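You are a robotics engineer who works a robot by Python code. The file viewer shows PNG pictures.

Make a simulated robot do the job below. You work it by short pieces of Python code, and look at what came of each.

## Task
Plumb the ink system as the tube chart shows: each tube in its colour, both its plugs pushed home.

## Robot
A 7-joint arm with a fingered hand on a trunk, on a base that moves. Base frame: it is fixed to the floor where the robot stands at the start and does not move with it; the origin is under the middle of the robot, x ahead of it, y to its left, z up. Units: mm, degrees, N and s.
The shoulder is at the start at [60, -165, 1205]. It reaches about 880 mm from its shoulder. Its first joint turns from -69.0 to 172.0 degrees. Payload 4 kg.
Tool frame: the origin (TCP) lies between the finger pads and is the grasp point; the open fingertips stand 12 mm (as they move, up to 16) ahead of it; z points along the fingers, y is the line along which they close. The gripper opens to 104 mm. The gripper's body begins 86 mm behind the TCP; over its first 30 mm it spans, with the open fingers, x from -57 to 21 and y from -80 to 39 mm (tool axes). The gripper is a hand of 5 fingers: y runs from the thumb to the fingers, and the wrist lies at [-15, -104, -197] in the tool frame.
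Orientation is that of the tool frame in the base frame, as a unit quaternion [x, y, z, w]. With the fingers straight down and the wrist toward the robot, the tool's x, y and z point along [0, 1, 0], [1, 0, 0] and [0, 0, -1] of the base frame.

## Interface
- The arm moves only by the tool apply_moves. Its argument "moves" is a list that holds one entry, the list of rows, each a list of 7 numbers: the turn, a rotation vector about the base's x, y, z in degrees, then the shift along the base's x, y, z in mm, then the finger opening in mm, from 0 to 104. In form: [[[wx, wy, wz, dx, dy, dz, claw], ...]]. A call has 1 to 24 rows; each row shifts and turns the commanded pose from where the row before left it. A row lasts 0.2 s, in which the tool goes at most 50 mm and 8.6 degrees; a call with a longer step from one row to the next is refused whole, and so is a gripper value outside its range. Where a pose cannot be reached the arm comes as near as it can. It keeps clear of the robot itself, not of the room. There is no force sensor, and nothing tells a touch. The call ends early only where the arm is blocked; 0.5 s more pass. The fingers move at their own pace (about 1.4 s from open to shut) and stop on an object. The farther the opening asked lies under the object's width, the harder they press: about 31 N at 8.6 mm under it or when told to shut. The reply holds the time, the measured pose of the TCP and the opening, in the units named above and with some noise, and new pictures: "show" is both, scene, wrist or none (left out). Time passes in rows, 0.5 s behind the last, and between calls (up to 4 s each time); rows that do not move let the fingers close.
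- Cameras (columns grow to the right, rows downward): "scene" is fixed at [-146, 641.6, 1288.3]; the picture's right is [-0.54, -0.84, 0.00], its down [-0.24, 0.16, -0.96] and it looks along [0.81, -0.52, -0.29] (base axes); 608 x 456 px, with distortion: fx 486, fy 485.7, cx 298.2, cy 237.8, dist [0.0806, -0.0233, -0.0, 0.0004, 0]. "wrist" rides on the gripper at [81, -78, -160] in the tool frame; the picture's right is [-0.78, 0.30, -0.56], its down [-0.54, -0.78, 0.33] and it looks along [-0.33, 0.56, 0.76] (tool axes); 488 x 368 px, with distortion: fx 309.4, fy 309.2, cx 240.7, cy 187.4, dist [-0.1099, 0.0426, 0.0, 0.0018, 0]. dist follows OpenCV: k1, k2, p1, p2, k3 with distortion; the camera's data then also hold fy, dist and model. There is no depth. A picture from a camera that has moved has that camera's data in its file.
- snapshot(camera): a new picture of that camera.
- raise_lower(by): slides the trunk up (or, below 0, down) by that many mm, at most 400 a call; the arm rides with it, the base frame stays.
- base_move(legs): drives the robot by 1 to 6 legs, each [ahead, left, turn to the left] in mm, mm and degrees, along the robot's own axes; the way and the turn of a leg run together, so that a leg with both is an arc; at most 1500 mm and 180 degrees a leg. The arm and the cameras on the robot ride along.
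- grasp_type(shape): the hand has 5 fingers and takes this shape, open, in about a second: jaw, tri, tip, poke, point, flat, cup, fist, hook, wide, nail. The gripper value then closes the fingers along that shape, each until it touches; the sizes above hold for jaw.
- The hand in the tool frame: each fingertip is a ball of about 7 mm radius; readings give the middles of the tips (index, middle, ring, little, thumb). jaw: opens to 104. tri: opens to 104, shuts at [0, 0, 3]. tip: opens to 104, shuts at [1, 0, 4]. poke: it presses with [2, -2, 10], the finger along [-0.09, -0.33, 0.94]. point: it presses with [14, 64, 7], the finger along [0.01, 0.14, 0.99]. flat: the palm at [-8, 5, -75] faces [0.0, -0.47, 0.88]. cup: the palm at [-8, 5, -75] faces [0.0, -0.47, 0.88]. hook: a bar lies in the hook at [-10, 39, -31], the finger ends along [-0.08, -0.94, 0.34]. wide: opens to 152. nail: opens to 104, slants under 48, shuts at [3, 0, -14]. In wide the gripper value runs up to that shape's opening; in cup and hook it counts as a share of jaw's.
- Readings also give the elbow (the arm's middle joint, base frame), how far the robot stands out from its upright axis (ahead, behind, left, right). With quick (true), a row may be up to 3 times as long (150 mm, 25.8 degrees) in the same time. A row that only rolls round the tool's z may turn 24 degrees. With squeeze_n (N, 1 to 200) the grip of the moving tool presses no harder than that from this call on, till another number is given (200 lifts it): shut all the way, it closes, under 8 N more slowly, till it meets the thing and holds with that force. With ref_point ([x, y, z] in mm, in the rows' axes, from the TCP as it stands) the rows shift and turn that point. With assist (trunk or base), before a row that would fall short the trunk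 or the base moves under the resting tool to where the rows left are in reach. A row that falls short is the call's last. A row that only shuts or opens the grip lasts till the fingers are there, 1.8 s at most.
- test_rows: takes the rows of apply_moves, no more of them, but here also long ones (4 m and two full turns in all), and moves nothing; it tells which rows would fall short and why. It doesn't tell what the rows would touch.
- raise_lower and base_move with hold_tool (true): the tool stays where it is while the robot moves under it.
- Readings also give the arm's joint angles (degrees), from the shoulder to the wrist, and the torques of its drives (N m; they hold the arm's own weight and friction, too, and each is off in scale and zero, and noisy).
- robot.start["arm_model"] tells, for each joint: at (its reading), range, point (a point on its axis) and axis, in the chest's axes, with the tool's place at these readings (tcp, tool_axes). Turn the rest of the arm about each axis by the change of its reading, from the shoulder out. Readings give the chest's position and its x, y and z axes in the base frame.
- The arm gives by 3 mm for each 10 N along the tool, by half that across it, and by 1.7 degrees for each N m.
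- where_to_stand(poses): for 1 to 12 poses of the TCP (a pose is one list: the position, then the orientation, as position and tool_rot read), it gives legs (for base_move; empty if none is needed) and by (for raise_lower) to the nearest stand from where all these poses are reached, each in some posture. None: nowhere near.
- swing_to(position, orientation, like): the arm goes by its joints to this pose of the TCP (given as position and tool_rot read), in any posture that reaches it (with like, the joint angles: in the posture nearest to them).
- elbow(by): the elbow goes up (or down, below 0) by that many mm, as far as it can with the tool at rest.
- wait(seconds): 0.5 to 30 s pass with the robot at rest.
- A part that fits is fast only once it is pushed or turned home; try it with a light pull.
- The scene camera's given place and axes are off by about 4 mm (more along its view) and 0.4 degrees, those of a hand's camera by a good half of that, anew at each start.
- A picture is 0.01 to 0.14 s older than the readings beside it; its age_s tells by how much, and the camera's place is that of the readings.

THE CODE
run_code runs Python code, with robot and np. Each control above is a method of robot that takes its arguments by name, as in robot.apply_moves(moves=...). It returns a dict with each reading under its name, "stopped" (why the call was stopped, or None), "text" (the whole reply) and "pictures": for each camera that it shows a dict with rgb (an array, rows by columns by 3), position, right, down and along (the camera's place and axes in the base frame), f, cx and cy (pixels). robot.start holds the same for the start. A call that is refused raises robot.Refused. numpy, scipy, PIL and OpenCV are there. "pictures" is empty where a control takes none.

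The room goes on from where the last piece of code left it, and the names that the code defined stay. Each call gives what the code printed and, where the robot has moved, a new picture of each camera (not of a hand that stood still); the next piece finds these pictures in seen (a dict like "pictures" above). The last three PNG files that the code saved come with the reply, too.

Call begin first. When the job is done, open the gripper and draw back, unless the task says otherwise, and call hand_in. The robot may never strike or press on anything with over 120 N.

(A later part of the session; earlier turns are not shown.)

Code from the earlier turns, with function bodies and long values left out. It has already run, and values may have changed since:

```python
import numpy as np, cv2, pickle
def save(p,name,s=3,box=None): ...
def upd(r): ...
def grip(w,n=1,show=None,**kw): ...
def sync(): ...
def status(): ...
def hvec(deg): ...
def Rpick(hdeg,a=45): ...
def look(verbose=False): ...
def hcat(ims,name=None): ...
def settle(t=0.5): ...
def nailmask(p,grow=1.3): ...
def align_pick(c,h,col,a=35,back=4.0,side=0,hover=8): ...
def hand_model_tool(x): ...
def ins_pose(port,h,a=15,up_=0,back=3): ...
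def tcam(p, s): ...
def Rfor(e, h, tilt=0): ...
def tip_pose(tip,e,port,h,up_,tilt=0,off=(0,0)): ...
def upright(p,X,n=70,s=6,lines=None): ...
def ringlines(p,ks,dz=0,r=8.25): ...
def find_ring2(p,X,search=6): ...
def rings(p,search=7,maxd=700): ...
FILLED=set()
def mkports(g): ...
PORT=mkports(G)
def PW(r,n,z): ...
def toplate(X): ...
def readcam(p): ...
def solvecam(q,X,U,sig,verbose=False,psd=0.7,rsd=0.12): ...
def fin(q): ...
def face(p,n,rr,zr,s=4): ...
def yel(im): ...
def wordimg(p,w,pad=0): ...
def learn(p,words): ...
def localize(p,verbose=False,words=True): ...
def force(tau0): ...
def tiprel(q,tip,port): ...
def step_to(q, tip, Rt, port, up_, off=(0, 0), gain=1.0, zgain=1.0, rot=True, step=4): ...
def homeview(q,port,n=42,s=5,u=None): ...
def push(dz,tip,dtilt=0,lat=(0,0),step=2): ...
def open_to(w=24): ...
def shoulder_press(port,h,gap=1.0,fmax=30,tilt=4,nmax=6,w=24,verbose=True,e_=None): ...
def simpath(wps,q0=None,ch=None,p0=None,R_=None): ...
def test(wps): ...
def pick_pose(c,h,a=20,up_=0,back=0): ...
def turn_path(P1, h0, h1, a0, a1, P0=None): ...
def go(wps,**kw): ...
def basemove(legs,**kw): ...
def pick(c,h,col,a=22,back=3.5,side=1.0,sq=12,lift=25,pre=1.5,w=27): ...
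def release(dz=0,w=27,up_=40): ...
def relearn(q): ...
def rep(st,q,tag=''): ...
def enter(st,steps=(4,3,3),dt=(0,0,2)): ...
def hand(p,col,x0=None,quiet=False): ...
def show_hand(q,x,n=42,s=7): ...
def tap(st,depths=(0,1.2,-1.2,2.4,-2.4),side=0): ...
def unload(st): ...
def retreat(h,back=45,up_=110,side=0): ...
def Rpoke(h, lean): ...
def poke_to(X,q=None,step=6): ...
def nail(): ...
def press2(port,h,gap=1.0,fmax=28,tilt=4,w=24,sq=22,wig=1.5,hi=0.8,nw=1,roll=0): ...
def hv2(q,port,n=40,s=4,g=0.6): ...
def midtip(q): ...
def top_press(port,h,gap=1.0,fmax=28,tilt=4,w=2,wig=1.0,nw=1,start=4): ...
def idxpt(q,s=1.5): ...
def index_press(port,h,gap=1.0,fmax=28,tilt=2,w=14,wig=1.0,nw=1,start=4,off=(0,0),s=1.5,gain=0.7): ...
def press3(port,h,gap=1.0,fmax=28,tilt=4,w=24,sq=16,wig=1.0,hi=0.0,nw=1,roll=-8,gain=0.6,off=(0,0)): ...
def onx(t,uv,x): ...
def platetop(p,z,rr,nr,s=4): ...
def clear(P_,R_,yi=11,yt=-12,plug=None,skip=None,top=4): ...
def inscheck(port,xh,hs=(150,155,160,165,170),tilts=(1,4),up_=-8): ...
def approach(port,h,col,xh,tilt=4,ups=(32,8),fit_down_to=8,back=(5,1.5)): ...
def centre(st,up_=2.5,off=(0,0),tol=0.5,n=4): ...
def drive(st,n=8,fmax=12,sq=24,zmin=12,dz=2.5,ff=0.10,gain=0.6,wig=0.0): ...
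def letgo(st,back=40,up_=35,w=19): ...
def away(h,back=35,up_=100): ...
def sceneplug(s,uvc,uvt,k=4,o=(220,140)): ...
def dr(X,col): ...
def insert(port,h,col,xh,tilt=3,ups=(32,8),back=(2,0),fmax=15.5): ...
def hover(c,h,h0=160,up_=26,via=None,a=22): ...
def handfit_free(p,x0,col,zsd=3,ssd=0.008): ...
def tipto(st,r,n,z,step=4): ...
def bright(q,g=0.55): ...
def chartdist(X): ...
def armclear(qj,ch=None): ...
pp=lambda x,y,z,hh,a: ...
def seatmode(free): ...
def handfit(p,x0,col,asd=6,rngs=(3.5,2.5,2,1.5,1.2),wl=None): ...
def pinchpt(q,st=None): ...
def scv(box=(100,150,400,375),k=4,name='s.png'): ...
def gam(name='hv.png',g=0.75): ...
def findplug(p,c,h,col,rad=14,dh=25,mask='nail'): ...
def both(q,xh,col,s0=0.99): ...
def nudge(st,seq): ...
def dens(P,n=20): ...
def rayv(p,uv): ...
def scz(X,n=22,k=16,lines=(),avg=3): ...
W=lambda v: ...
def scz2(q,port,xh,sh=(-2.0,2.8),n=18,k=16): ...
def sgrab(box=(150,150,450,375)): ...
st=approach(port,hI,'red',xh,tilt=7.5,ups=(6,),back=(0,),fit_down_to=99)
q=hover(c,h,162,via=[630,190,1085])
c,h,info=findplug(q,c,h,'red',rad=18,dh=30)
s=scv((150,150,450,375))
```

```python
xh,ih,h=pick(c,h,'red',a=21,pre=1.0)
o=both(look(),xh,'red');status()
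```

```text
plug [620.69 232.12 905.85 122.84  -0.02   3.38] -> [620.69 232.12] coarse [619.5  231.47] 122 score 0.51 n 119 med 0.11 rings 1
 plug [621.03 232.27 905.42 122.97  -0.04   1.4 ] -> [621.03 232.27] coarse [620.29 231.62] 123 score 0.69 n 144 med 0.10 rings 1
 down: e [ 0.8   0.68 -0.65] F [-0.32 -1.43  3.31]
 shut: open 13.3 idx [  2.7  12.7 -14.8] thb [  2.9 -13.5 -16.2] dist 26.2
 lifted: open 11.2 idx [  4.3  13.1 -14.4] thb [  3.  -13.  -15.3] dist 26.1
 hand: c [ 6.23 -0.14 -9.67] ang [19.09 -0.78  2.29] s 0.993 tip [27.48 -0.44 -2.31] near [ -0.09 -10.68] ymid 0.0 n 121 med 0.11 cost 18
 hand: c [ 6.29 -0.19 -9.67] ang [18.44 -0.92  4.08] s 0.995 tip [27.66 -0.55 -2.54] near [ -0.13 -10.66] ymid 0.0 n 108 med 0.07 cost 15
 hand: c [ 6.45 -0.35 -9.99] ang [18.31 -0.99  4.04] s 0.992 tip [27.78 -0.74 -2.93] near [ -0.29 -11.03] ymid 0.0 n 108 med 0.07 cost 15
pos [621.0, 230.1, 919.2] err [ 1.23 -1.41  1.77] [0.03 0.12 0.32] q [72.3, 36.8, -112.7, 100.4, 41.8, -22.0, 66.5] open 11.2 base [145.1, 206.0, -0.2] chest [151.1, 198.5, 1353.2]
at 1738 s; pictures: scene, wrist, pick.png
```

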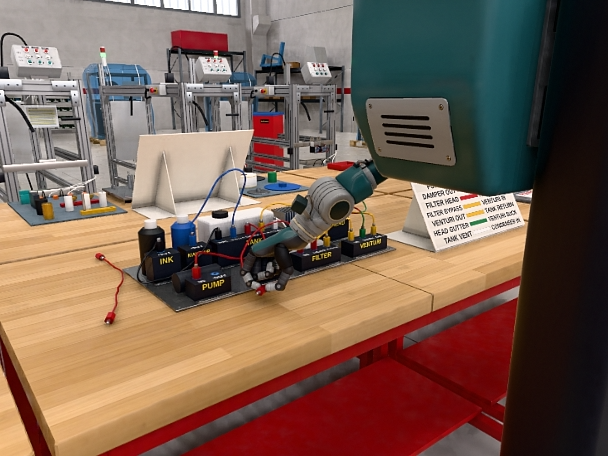

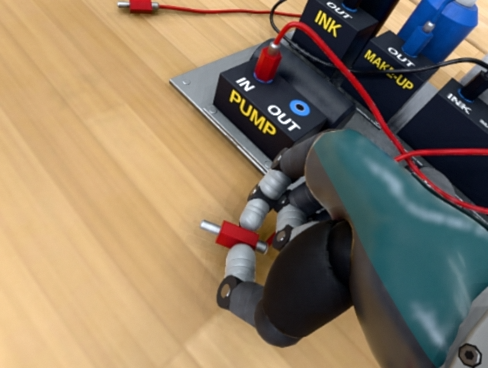

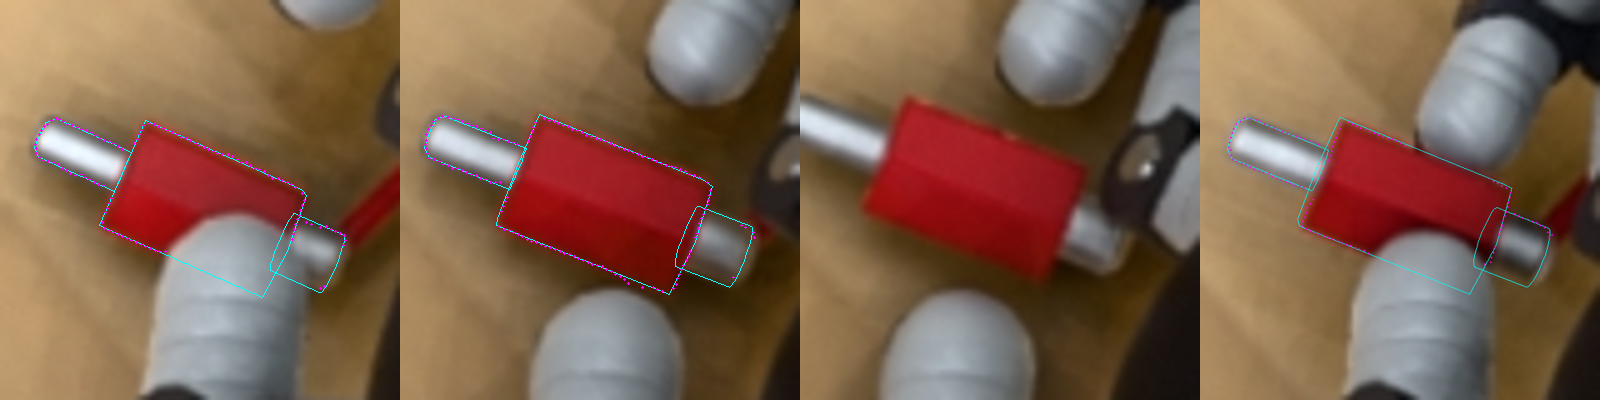

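```python
grip(0,2,squeeze_n=20)
hI=163;port='d_out'
Pa=PORT[port]+hvec(hI)*55;Pa[2]=1010
w=[(np.array([605,200,1010.]),Rpick(140,20)),(np.array([585,130,1050.]),Rpick(160,-10)),(np.array([610,130,1030.]),Rfor(ih['e'],hI,18)),(Pa,Rfor(ih['e'],hI,8))]
r=simpath(w);print(r);go(w,step=15,astep=5);settle(0.5);status()
q=look(True);x2,i2=hand(q,'red',xh);i2['ims'][0].save('f.png');save(q,'w.png',2);s=scv((150,150,450,375))
inscheck(port,x2,hs=(160,165,170),tilts=(4,))
```

```text
(True, array([  75.,   38., -120.,  117.,  -23.,  -60.,   39.]), 8, 'elbow z', 1270)
pos [681.5, 163.4, 1010.6] err [ 0.59 -2.59  0.6 ] [ 0.12  0.22 -0.16] q [23.1, 38.4, -58.7, 117.4, -15.2, -45.6, -11.9] open 10.8 base [145.1, 206.0, -0.2] chest [150.8, 200.2, 1354.7]
rings ['p_out', 'd_in', 'd_out'] words {'INK': 2, 'TANK': 2, 'DAMPER': 4, 'PUMP': 3, 'MAKEUP': 1} corr [ 0.19 -0.11 -0.23 -0.   -0.06  0.02] res 0.2 sd [0.15 0.1  0.09]
 hand: c [ 6.32  0.82 -9.86] ang [19.67  3.13 -3.99] s 1.024 tip [28.13  2.09 -2.07] near [  0.64 -10.94] ymid 0.2 n 95 med 0.08 cost 16
160 4 cam [ 176. -181.  952.] [(10.0, 'itip', 'dcyl'), (11.4, 'itip', 'DAMPER'), (12.2, 'iDIP', 'dcyl'), (12.8, 'iDIP', 'DAMPER')]
165 4 cam [ 192. -180.  952.] [(10.4, 'itip', 'dcyl'), (11.4, 'itip', 'DAMPER'), (12.8, 'iDIP', 'DAMPER'), (13.0, 'ttip', 'DAMPER')]
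170 4 cam [ 208. -178.  952.] [(10.9, 'itip', 'dcyl'), (11.4, 'itip', 'DAMPER'), (12.8, 'iDIP', 'DAMPER'), (13.0, 'ttip', 'DAMPER')]
at 1748 s; pictures: scene, wrist, f.png, w.png, s.png
```

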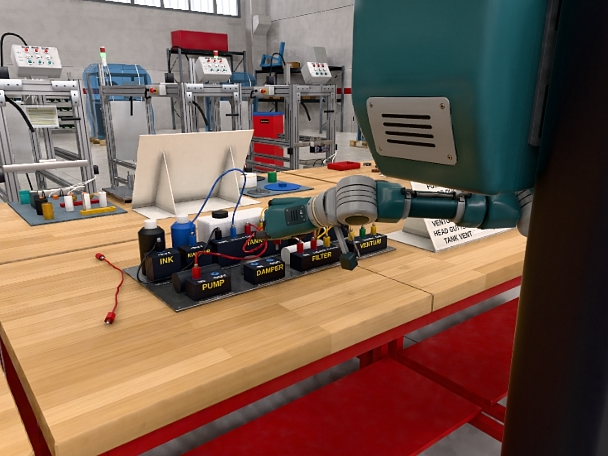

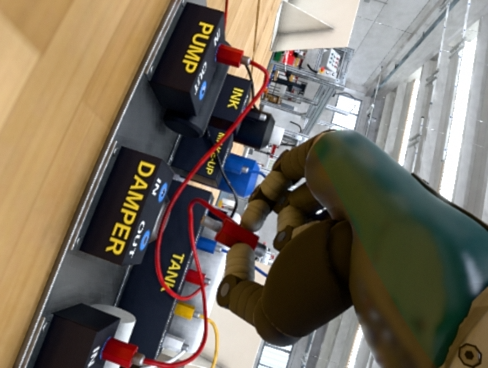

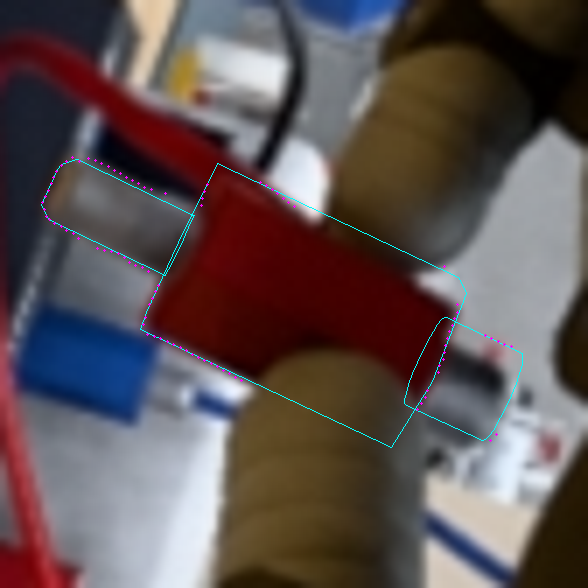

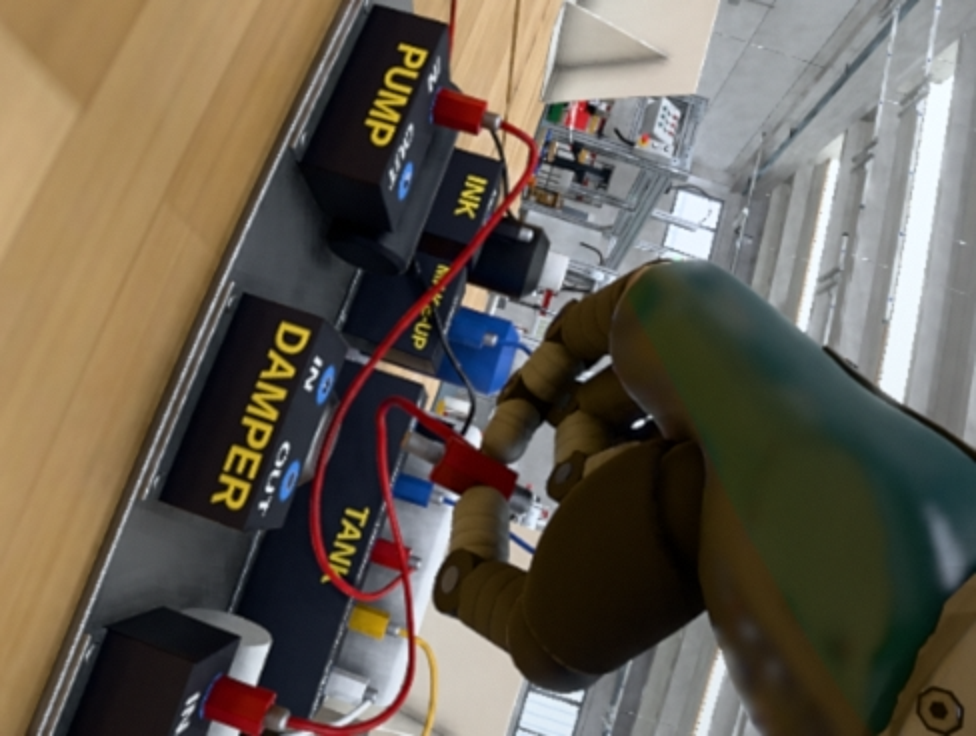

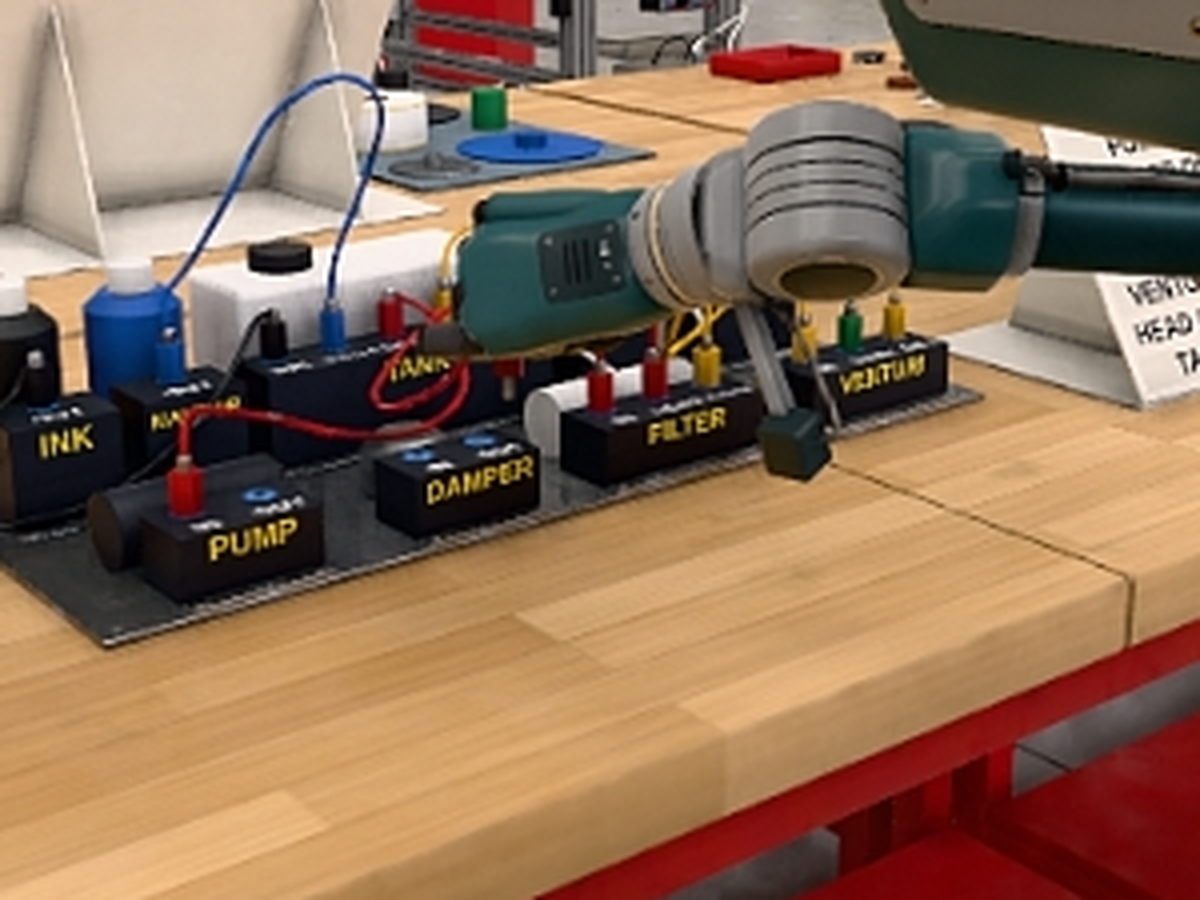

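```python
upd(robot.elbow(by=110));sync();status()
st=approach(port,hI,'red',xh,tilt=5,ups=(30,8),back=(4,1));q=st['q']
hcat([scz2(q,port,st['xh']),hv2(q,port,36,8)],'f.png');s=scv((150,150,450,375))
```

```text
pos [681.5, 163.7, 1010.7] err [0. 0. 0.] [0. 0. 0.] q [58.9, 43.3, -101.2, 117.7, -22.1, -55.5, 23.5] open 10.8 base [145.1, 206.0, -0.2] chest [150.5, 199.9, 1352.5]
  relearnt DAMPER 0.57 cc 0.979
 hand: c [ 5.94  0.14 -9.9 ] ang [15.52  2.37 -1.31] s 0.988 tip [27.47  1.06 -3.93] near [  0.02 -10.64] ymid 0.4 n 103 med 0.08 cost 15
 up 30 tip [-2.26 -3.58 29.49] lean r,n [5.8 6.6] nr 3 nw 9 corr [-0.35 -0.6  -0.82] cam [ 183.3  -183.02  984.01]
 hand: c [ 5.78 -0.05 -9.96] ang [14.11  2.49  0.47] s 0.969 tip [27.05  0.9  -4.62] near [ -0.16 -10.58] ymid 0.1 n 94 med 0.08 cost 11
 up 8 tip [-0.68 -2.47 10.13] lean r,n [2.7 5.9] nr 0 nw 10 corr [-0.27 -0.1  -0.08] cam [ 185.76 -181.68  958.16]
 clear [(10.5, 'itip', 'dcyl'), (12.1, 'itip', 'DAMPER'), (13.0, 'iDIP', 'dcyl'), (13.3, 'iDIP', 'DAMPER')]
at 1754 s; pictures: scene, wrist, app.png, f.png, s.png
```

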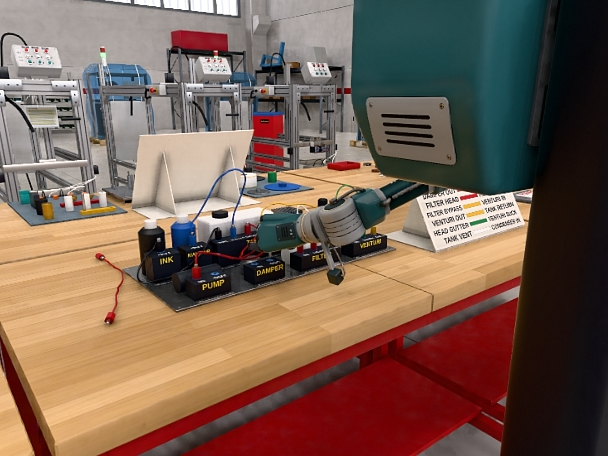

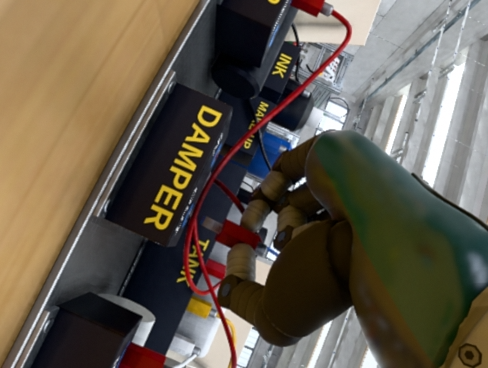

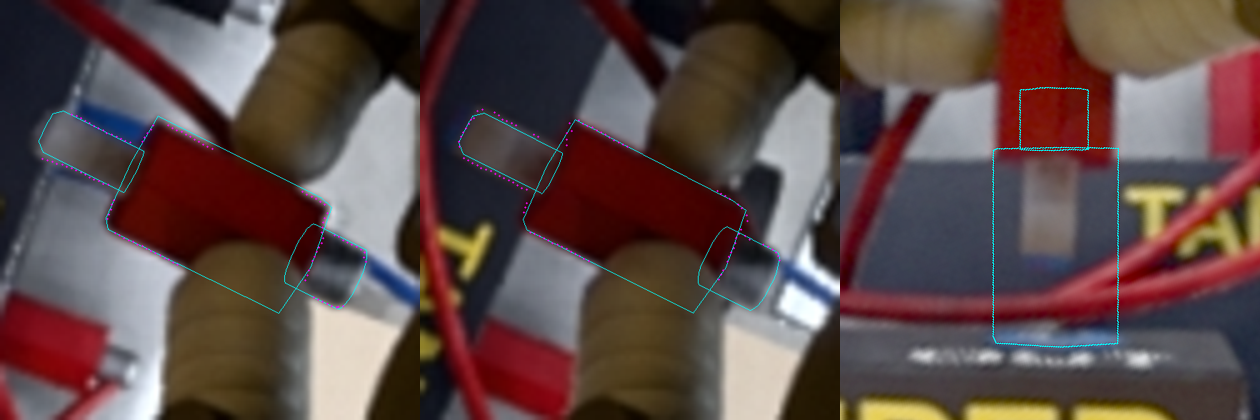

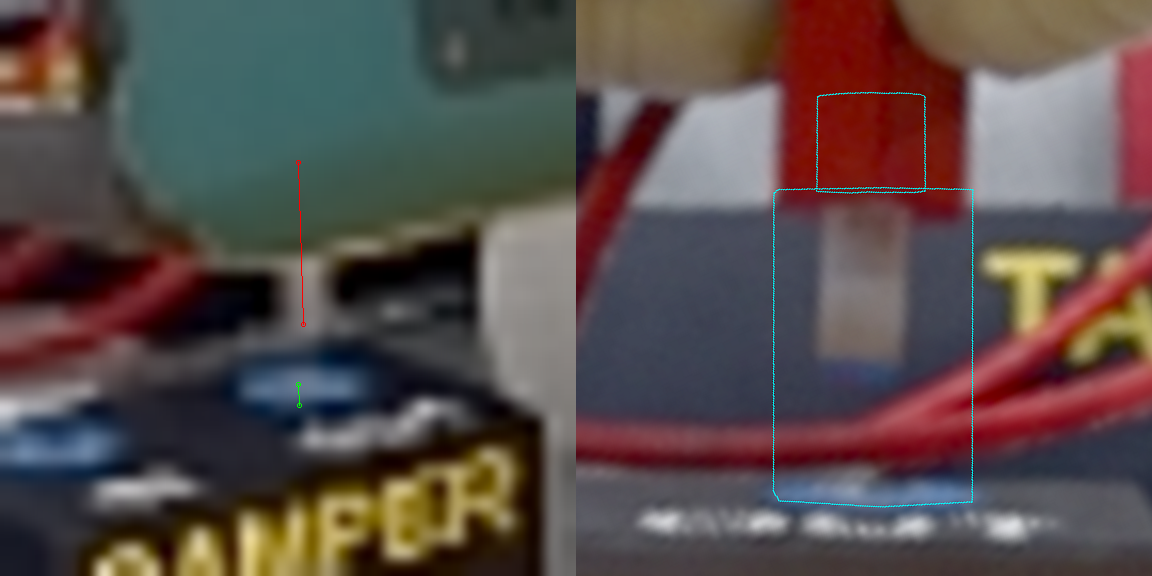

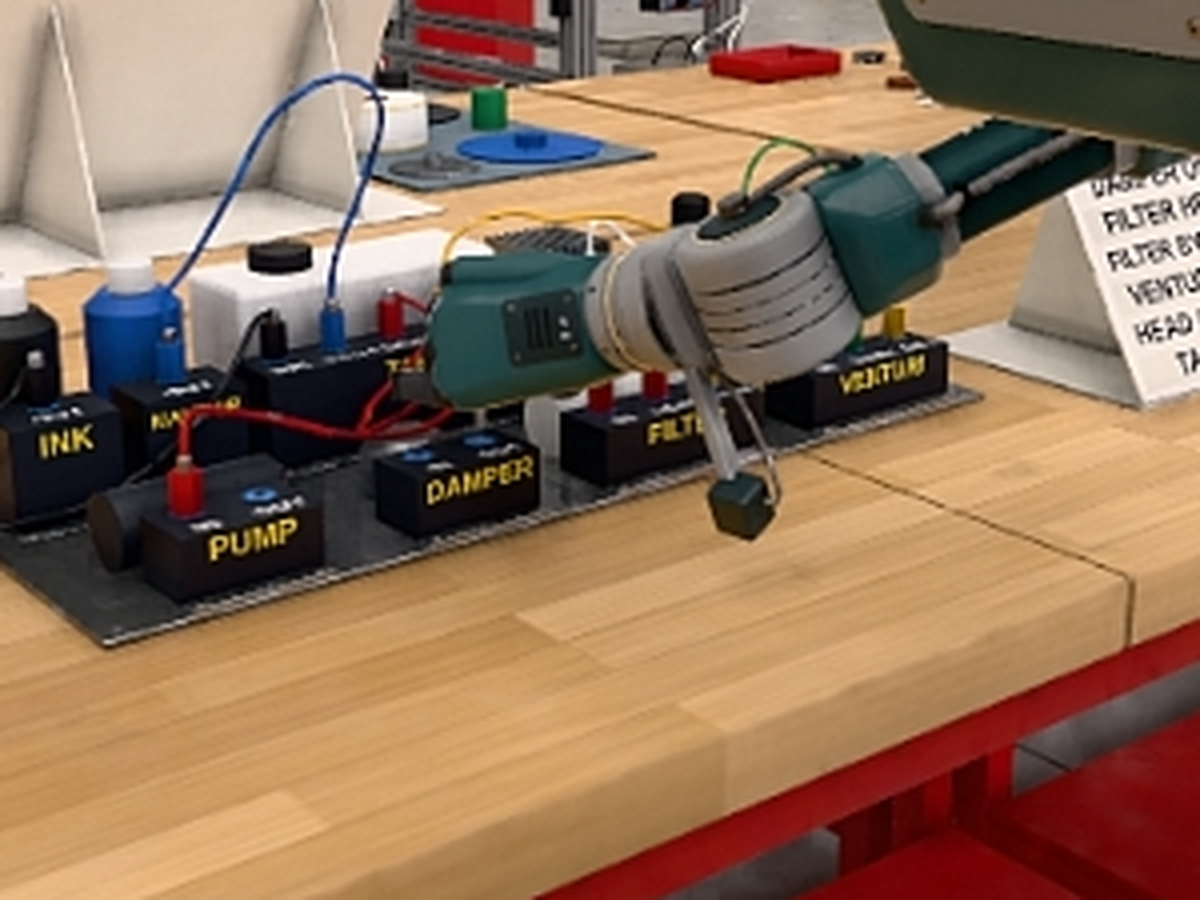

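```python
st['tip']=st['tip']+st['e']*0.9
ok=tap(st,depths=(0,-1.2,1.2));print(ok)
if ok: F=drive(st,n=4,fmax=8,zmin=8)
```

```text
centre tip [-0.42 -0.11  2.51] F [-0. -0. -0.] nw 10 nr 0 cam z 951.5 dist 24.4
  tap 0.0 tip [ 0.23  0.33 -2.62] F [-0.72  0.07  3.54] nw 9 nr 0 cam z 946.1 dist 23.8
True
   start pinch [ 1.97  2.69 22.45] F [-0.07  0.06  2.87] nw 9 cam z 946.1 dist 24.2
   upright pinch [ 0.8   1.53 22.23] F [ 4.53 -0.66  1.  ] nw 10 cam z 945.7 dist 22.5
   upright pinch [ 0.98  1.   22.29] F [ 5.14 -1.22  2.3 ] nw 10 cam z 945.2 dist 22.2
   push pinch [ 0.31  0.17 21.66] F [ 5.   -1.43  3.56] nw 10 cam z 944.4 dist 22.2
   push pinch [ 0.27  0.09 20.24] F [ 3.97 -1.79  5.18] nw 11 cam z 943.0 dist 22.2
   push pinch [-0.15 -0.23 18.24] F [ 2.11 -2.29  8.02] nw 9 cam z 940.7 dist 22.2
at 1760 s; pictures: scene, wrist, ent.png, drv.png
```

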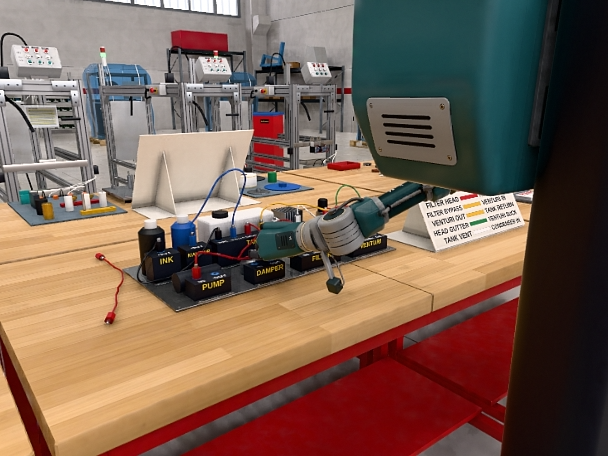

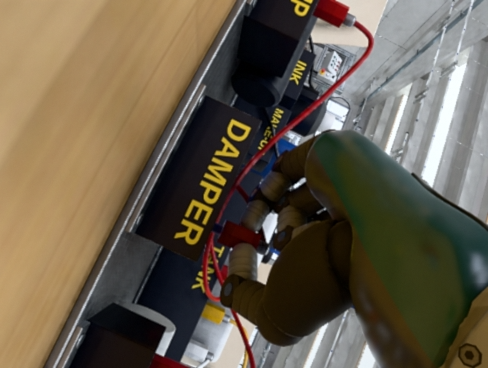

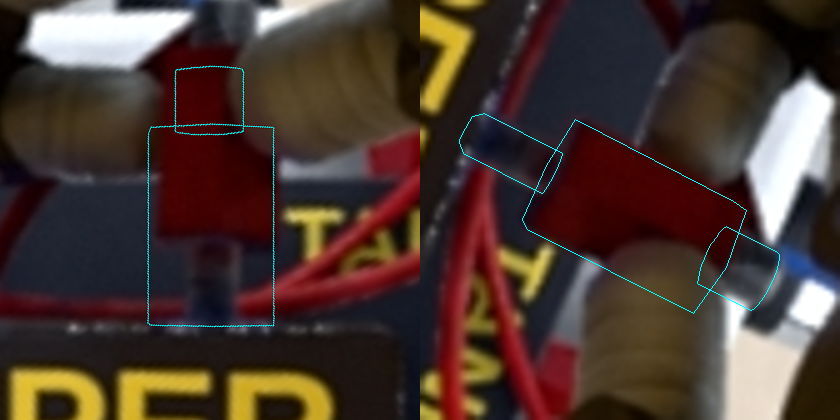

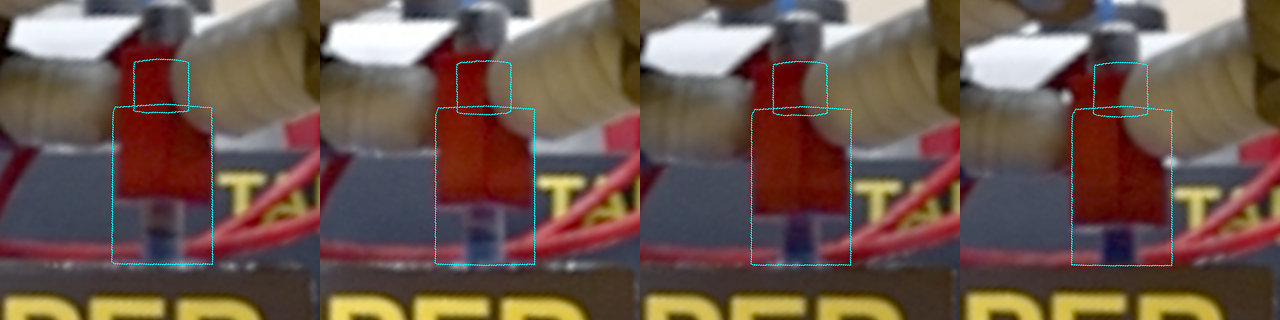

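```python
F=drive(st,n=9,fmax=14.5,zmin=9.5)
```

```text
start pinch [-0.15 -0.23 18.24] F [ 2.11 -2.29  8.02] nw 9 cam z 940.7 dist 22.2
   push pinch [-0.14 -0.78 17.19] F [ 4.26 -0.87  9.22] nw 8 cam z 939.3 dist 23.2
   push pinch [ 0.09 -0.99 13.78] F [ 6.01 -0.25  7.23] nw 8 cam z 936.2 dist 23.2
   push pinch [ 0.09 -0.85 12.54] F [ 1.26 -2.3   9.7 ] nw 9 cam z 935.0 dist 23.2
   push pinch [ 0.07 -0.77 12.38] F [ 0.17 -3.08 14.05] nw 9 cam z 934.5 dist 23.2
   push pinch [-0.06 -0.34 10.84] F [-1.22 -3.29 16.89] nw 9 cam z 932.6 dist 22.3
at 1764 s; pictures: scene, wrist, drv.png
```

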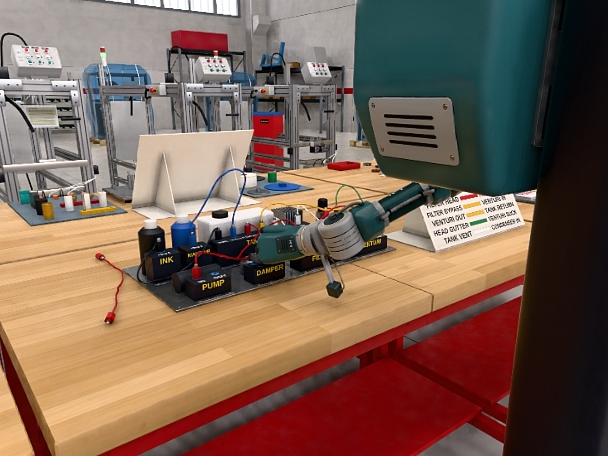

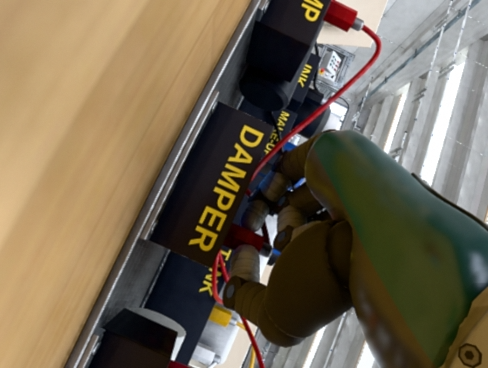

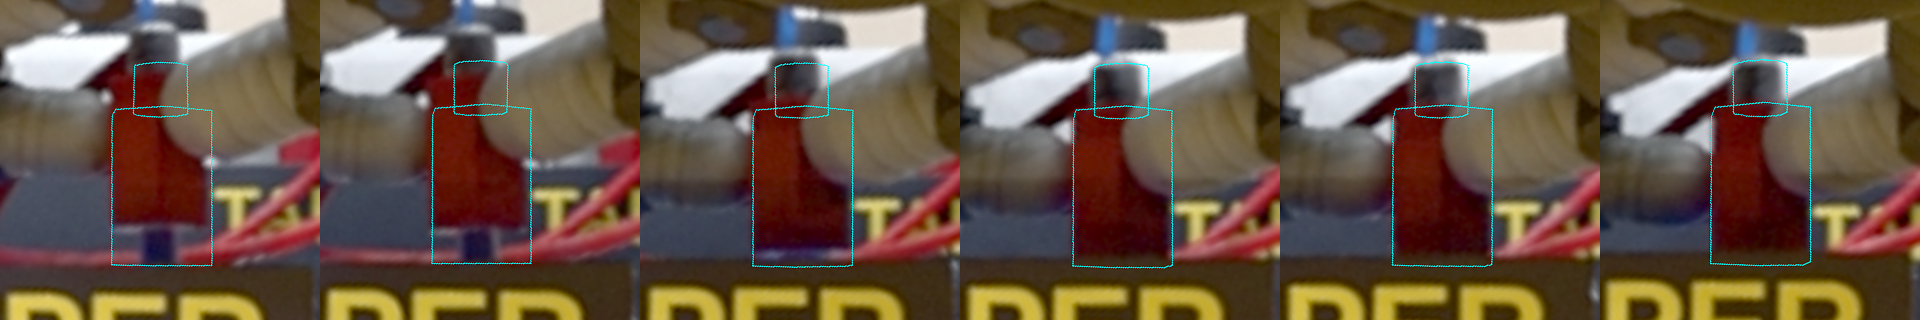

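```python
q=letgo(st,36,35,w=19);FILLED.add('d_out')
away(163,45,100);upd(robot.elbow(by=80));sync();status()
basemove([[0,110,0]])
s=scv((50,150,350,375))
```

```text
pos [651.5, 175.9, 1089.3] err [0. 0. 0.] [0. 0. 0.] q [82.3, 37.4, -121.7, 130.1, -17.4, -73.4, 29.4] open 26.2 base [145.1, 206.0, -0.2] chest [150.8, 200.1, 1357.0]
pos [651.8, 283.7, 1090.3] err [0. 0. 0.] [0. 0. 0.] q [82.3, 37.4, -121.7, 130.2, -17.3, -73.4, 29.3] open 26.2 base [149.8, 311.9, 0.0] chest [151.8, 309.3, 1356.7]
at 1775 s; pictures: scene, wrist, hv.png, s.png
```

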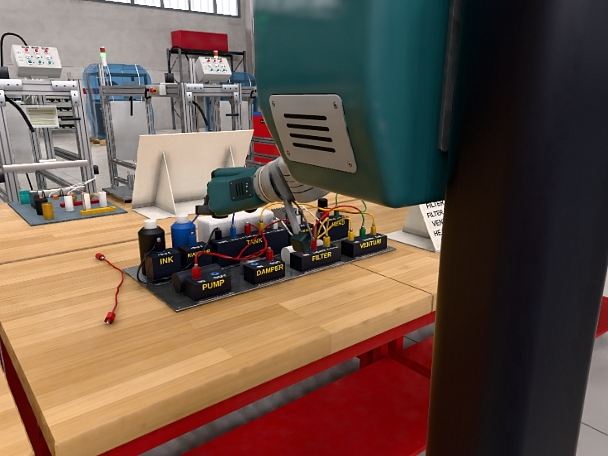

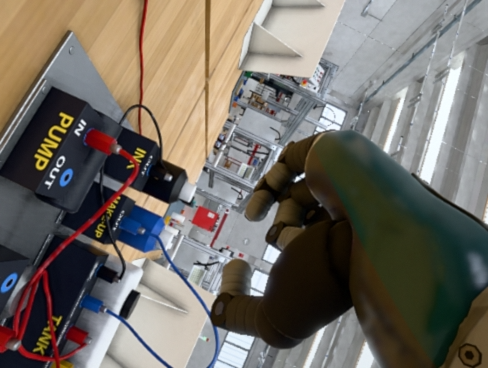

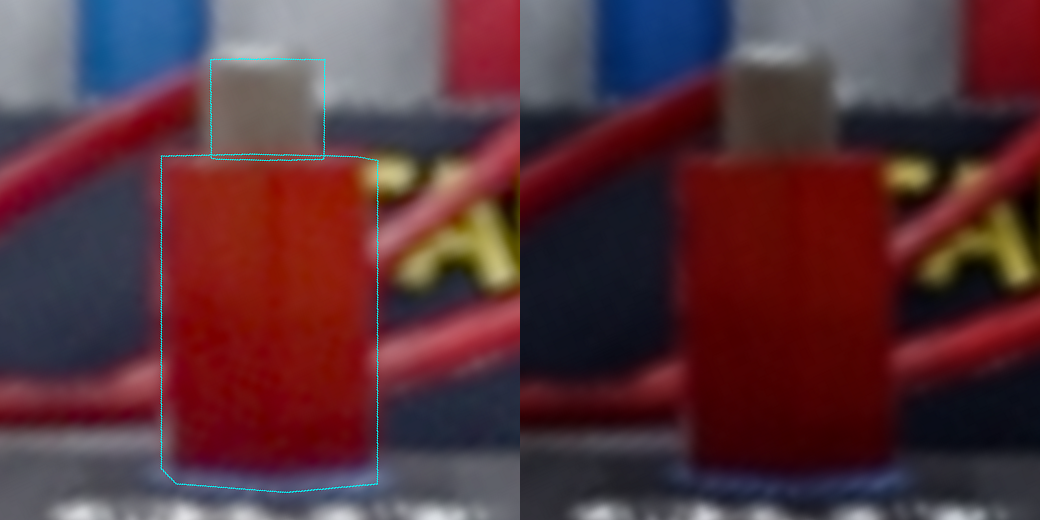

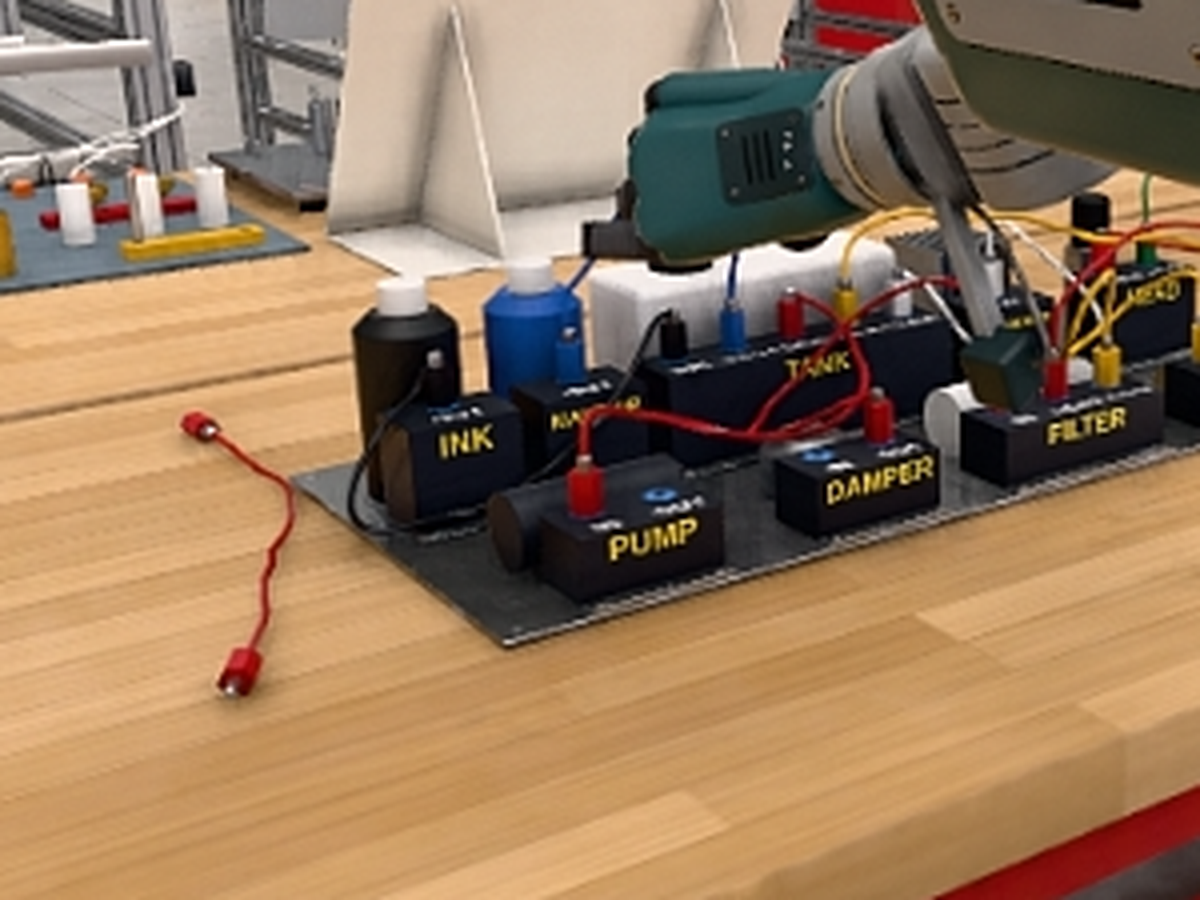

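```python
c,h=sceneplug(s,(241,670),(231,692),o=(50,150));c=c+[7,-6,0]
q=hover(c,h,163,via=[660,420,1090]);c,h,info=findplug(q,c,h,'red',rad=18,dh=30);info['im'].save('f.png')
```

```text
scene plug [690.83 497.38 907.2 ] 157.15376431155448
(True, array([  68.,    0., -100.,   43.,  126.,  -45.,  -40.]), 14, 'elbow z', 1224)
pos [699.8, 490.0, 916.1] err [ 1.47 -0.95 -2.51] [-0.03  0.24  0.07] q [66.5, 0.4, -97.3, 42.9, 122.3, -45.9, -38.9] open 26.2 base [149.9, 312.1, 0.0] chest [153.3, 309.6, 1357.3]
 plug [702.97 492.67 907.17 157.44  -0.04   3.29] -> [702.97 492.67] coarse [703.15 492.01] 155 score 0.54 n 134 med 0.09 rings 0
at 1780 s; pictures: scene, wrist, w.png, f.png
```

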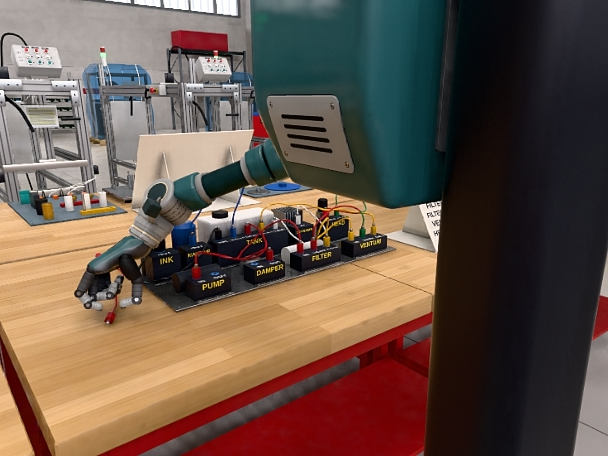

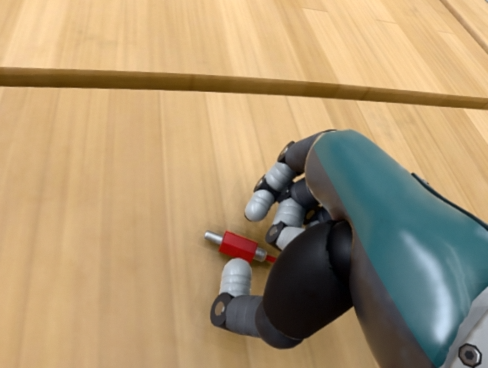

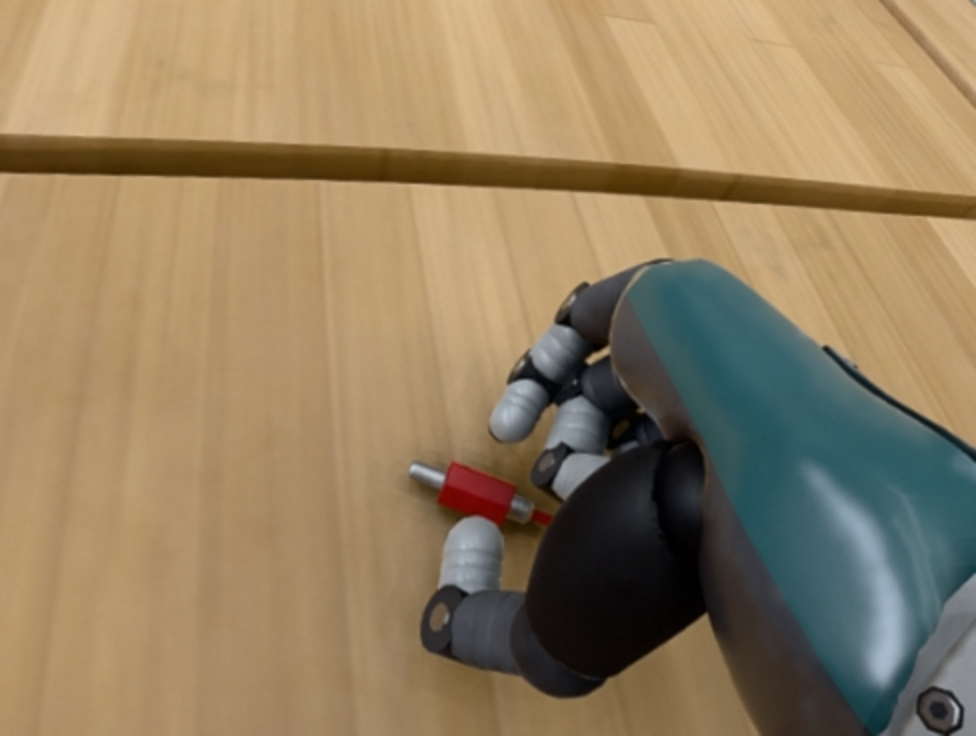

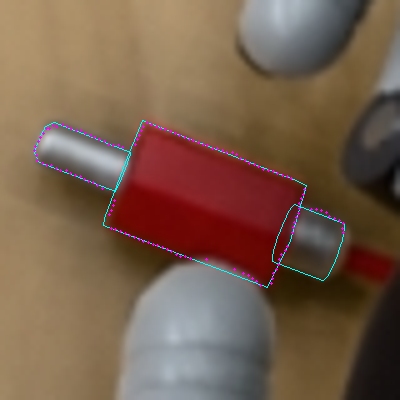

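```python
xh,ih,h=pick(c,h,'red',a=22,pre=1.0)
o=both(look(),xh,'red');status()
```

```text
plug [702.98 492.69 907.18 157.59  -0.03   3.43] -> [702.98 492.69] coarse [702.92 491.99] 156 score 0.58 n 136 med 0.11 rings 0
 plug [704.31 494.37 907.2  157.77  -0.03   2.19] -> [704.31 494.37] coarse [704.3  493.96] 158 score 0.56 n 142 med 0.12 rings 0
 down: e [ 0.79  0.87 -1.59] F [ 0.32 -0.54  2.75]
 shut: open 12.0 idx [  4.4  12.3 -14.9] thb [  3.5 -13.4 -15.2] dist 25.7
 lifted: open 9.6 idx [  3.3  12.6 -14. ] thb [  2.7 -13.6 -14.8] dist 26.2
 hand: c [ 5.11 -0.42 -9.92] ang [20.8   1.33  5.35] s 0.991 tip [26.09  0.1  -1.96] near [ -0.47 -10.61] ymid -0.5 n 115 med 0.09 cost 14
 hand: c [ 5.11 -0.41 -9.93] ang [21.14  1.56  4.51] s 0.995 tip [26.12  0.21 -1.8 ] near [ -0.46 -10.63] ymid -0.5 n 116 med 0.11 cost 19
 hand: c [  5.22  -0.52 -10.15] ang [20.99  1.5   4.53] s 0.993 tip [26.21  0.06 -2.1 ] near [ -0.58 -10.89] ymid -0.5 n 116 med 0.10 cost 19
pos [705.7, 494.7, 916.6] err [ 1.42  2.19 -0.94] [-0.16  0.08  0.16] q [66.4, -1.6, -97.2, 39.1, 123.6, -47.5, -41.3] open 9.6 base [149.9, 312.1, 0.0] chest [153.0, 310.4, 1357.4]
at 1786 s; pictures: scene, wrist, pick.png
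```

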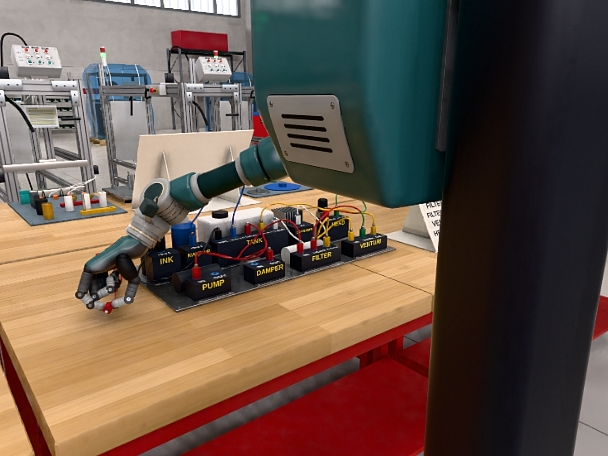

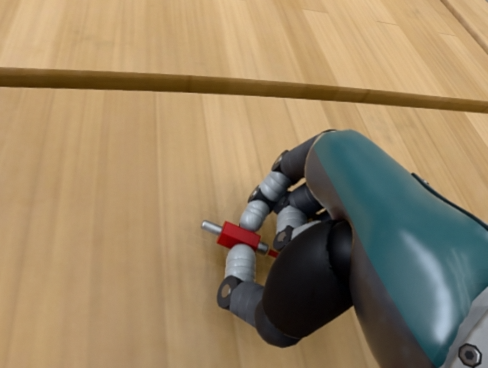

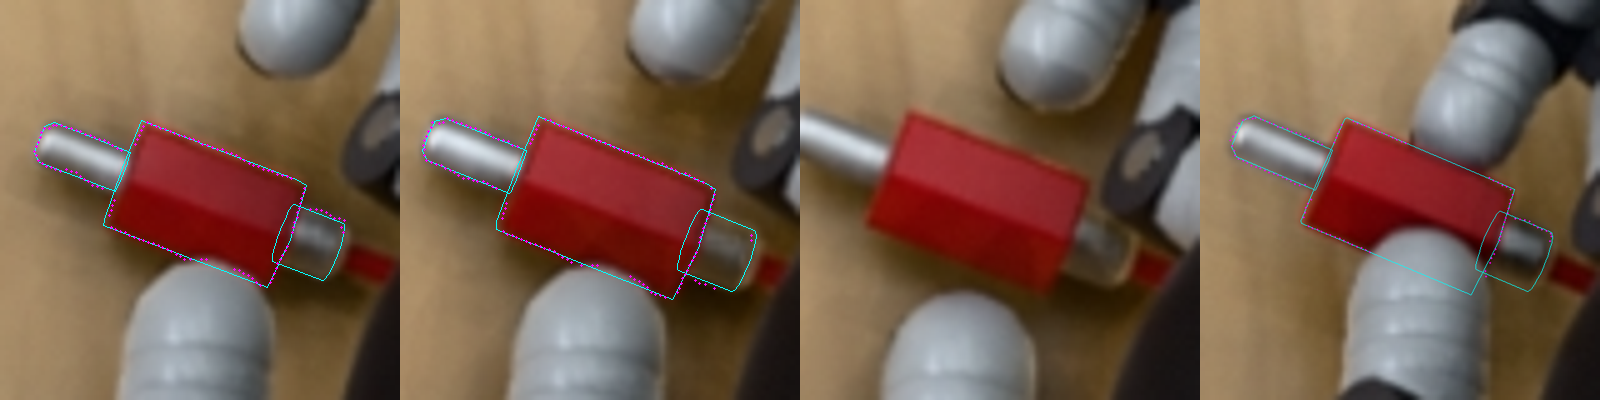

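```python
grip(0,2,squeeze_n=20)
w=[(np.array([680,520,1020.]),Rpick(160,30)),(np.array([650,535,1200.]),Rpick(160,45)),(np.array([630,530,1320.]),Rpick(160,55)),(np.array([590,490,1340.]),Rpick(160,55))]
print(simpath(w),test(w));go(w,step=18,astep=6);settle(1.0)
w=[(np.array([525,395,1330.]),Rpick(160,55))];print(simpath(w));go(w,step=8);settle(3.0);status()
ims=[];sgrab((100,150,400,375));hcat(ims,'s.png')
```

```text
(True, array([ 94.,  16., -82.,  76., 146., -67.,   3.]), 18, 'elbow z', 1234) every row is in reach
(True, array([ 86.,  34., -71., 100., 139., -67.,  12.]), 25, 'elbow z', 1340)
pos [525.0, 396.2, 1327.0] err [ 0.   1.2 -3. ] [-0.09  0.18  0.07] q [86.0, 33.6, -71.1, 100.1, 138.8, -67.1, 12.5] open 9.5 base [149.9, 312.1, 0.0] chest [153.4, 308.6, 1351.4]
at 1802 s; pictures: scene, wrist, s.png
```

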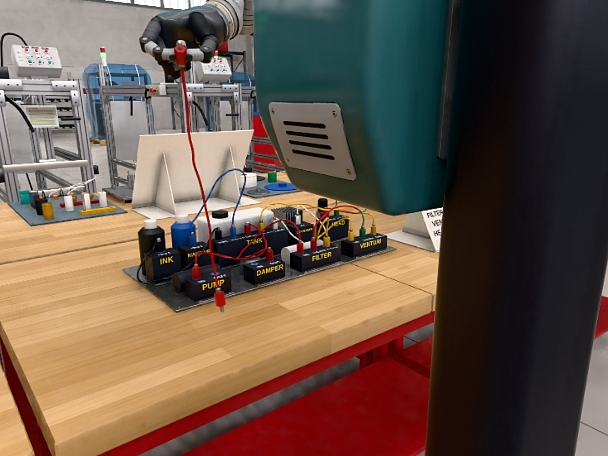

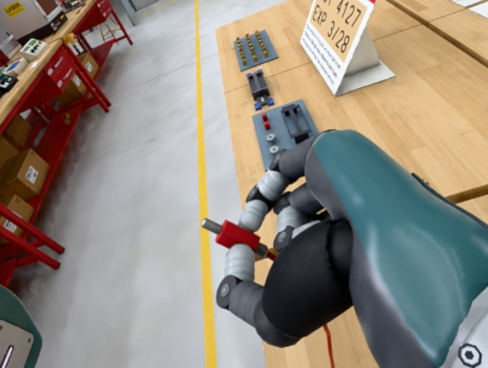

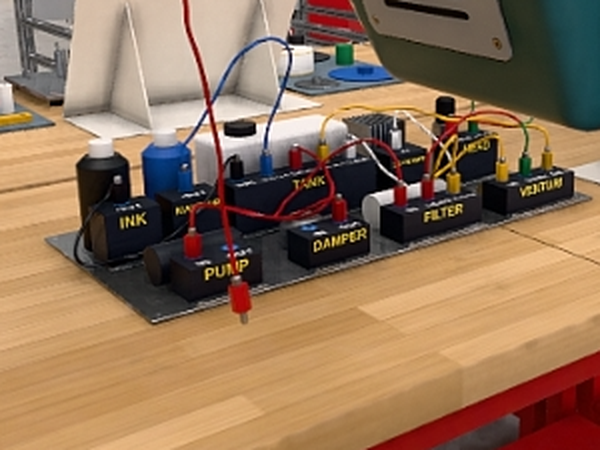

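```python
hI=160;port='d_in';Pa=PORT[port]+hvec(hI)*55;Pa[2]=1012
ims=[]
w=[(np.array([522,400,1285.]),Rpick(160,55)),(np.array([570,340,1240.]),Rpick(160,50)),(np.array([620,280,1170.]),Rpick(160,35))]
print(simpath(w));go(w,step=12,astep=5);settle(0.7);s=sgrab((100,150,400,375))
w=[(np.array([655,235,1090.]),Rpick(160,0)),(Pa,Rfor(ih['e'],hI,8))]
print(simpath(w));go(w,step=12,astep=5);settle(0.7);s=sgrab((100,150,400,375));hcat(ims,'s.png');status()
q=look(True);x2,i2=hand(q,'red',xh);i2['ims'][0].save('f.png');save(q,'w.png',2)
inscheck(port,x2,hs=(155,160,165),tilts=(5,))
```

```text
(True, array([ 77.,  43., -75.,  91., 124., -73., -17.]), 26, 'elbow z', 1295)
(True, array([ 46.,  53., -84., 121., -17., -48.,  12.]), 21, 'elbow z', 1200)
pos [679.5, 211.5, 1010.7] err [ 1.17  2.93 -1.3 ] [ 0.08  0.32 -0.21] q [45.7, 52.6, -84.1, 120.7, -16.6, -49.2, 11.4] open 9.5 base [149.9, 312.1, 0.0] chest [151.9, 307.8, 1352.7]
rings ['p_out', 'd_in'] words {'INK': 2, 'TANK': 2, 'DAMPER': 4, 'PUMP': 3, 'MAKEUP': 2} corr [-0.13 -0.33  0.84 -0.05 -0.05  0.05] res 0.22 sd [0.14 0.09 0.07]
 hand: c [ 5.9  -0.47 -9.93] ang [12.88  4.34 -0.19] s 1.003 tip [27.98  1.24 -4.88] near [ -0.68 -10.53] ymid -0.5 n 103 med 0.15 cost 30
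155 5 cam [ 122. -179.  936.] [(10.3, 'itip', 'DAMPER'), (10.7, 'itip', 'dcyl'), (11.0, 'iDIP', 'DAMPER'), (12.4, 'tmid', 'd_out')]
160 5 cam [ 138. -179.  936.] [(10.3, 'itip', 'DAMPER'), (10.3, 'tmid', 'd_out'), (10.6, 'tIP', 'd_out'), (11.0, 'iDIP', 'DAMPER')]
165 5 cam [ 154. -178.  936.] [(7.5, 'tIP', 'd_out'), (8.2, 'tmid', 'd_out'), (10.3, 'itip', 'DAMPER'), (11.0, 'iDIP', 'DAMPER')]
at 1818 s; pictures: scene, wrist, s.png, f.png, w.png
```

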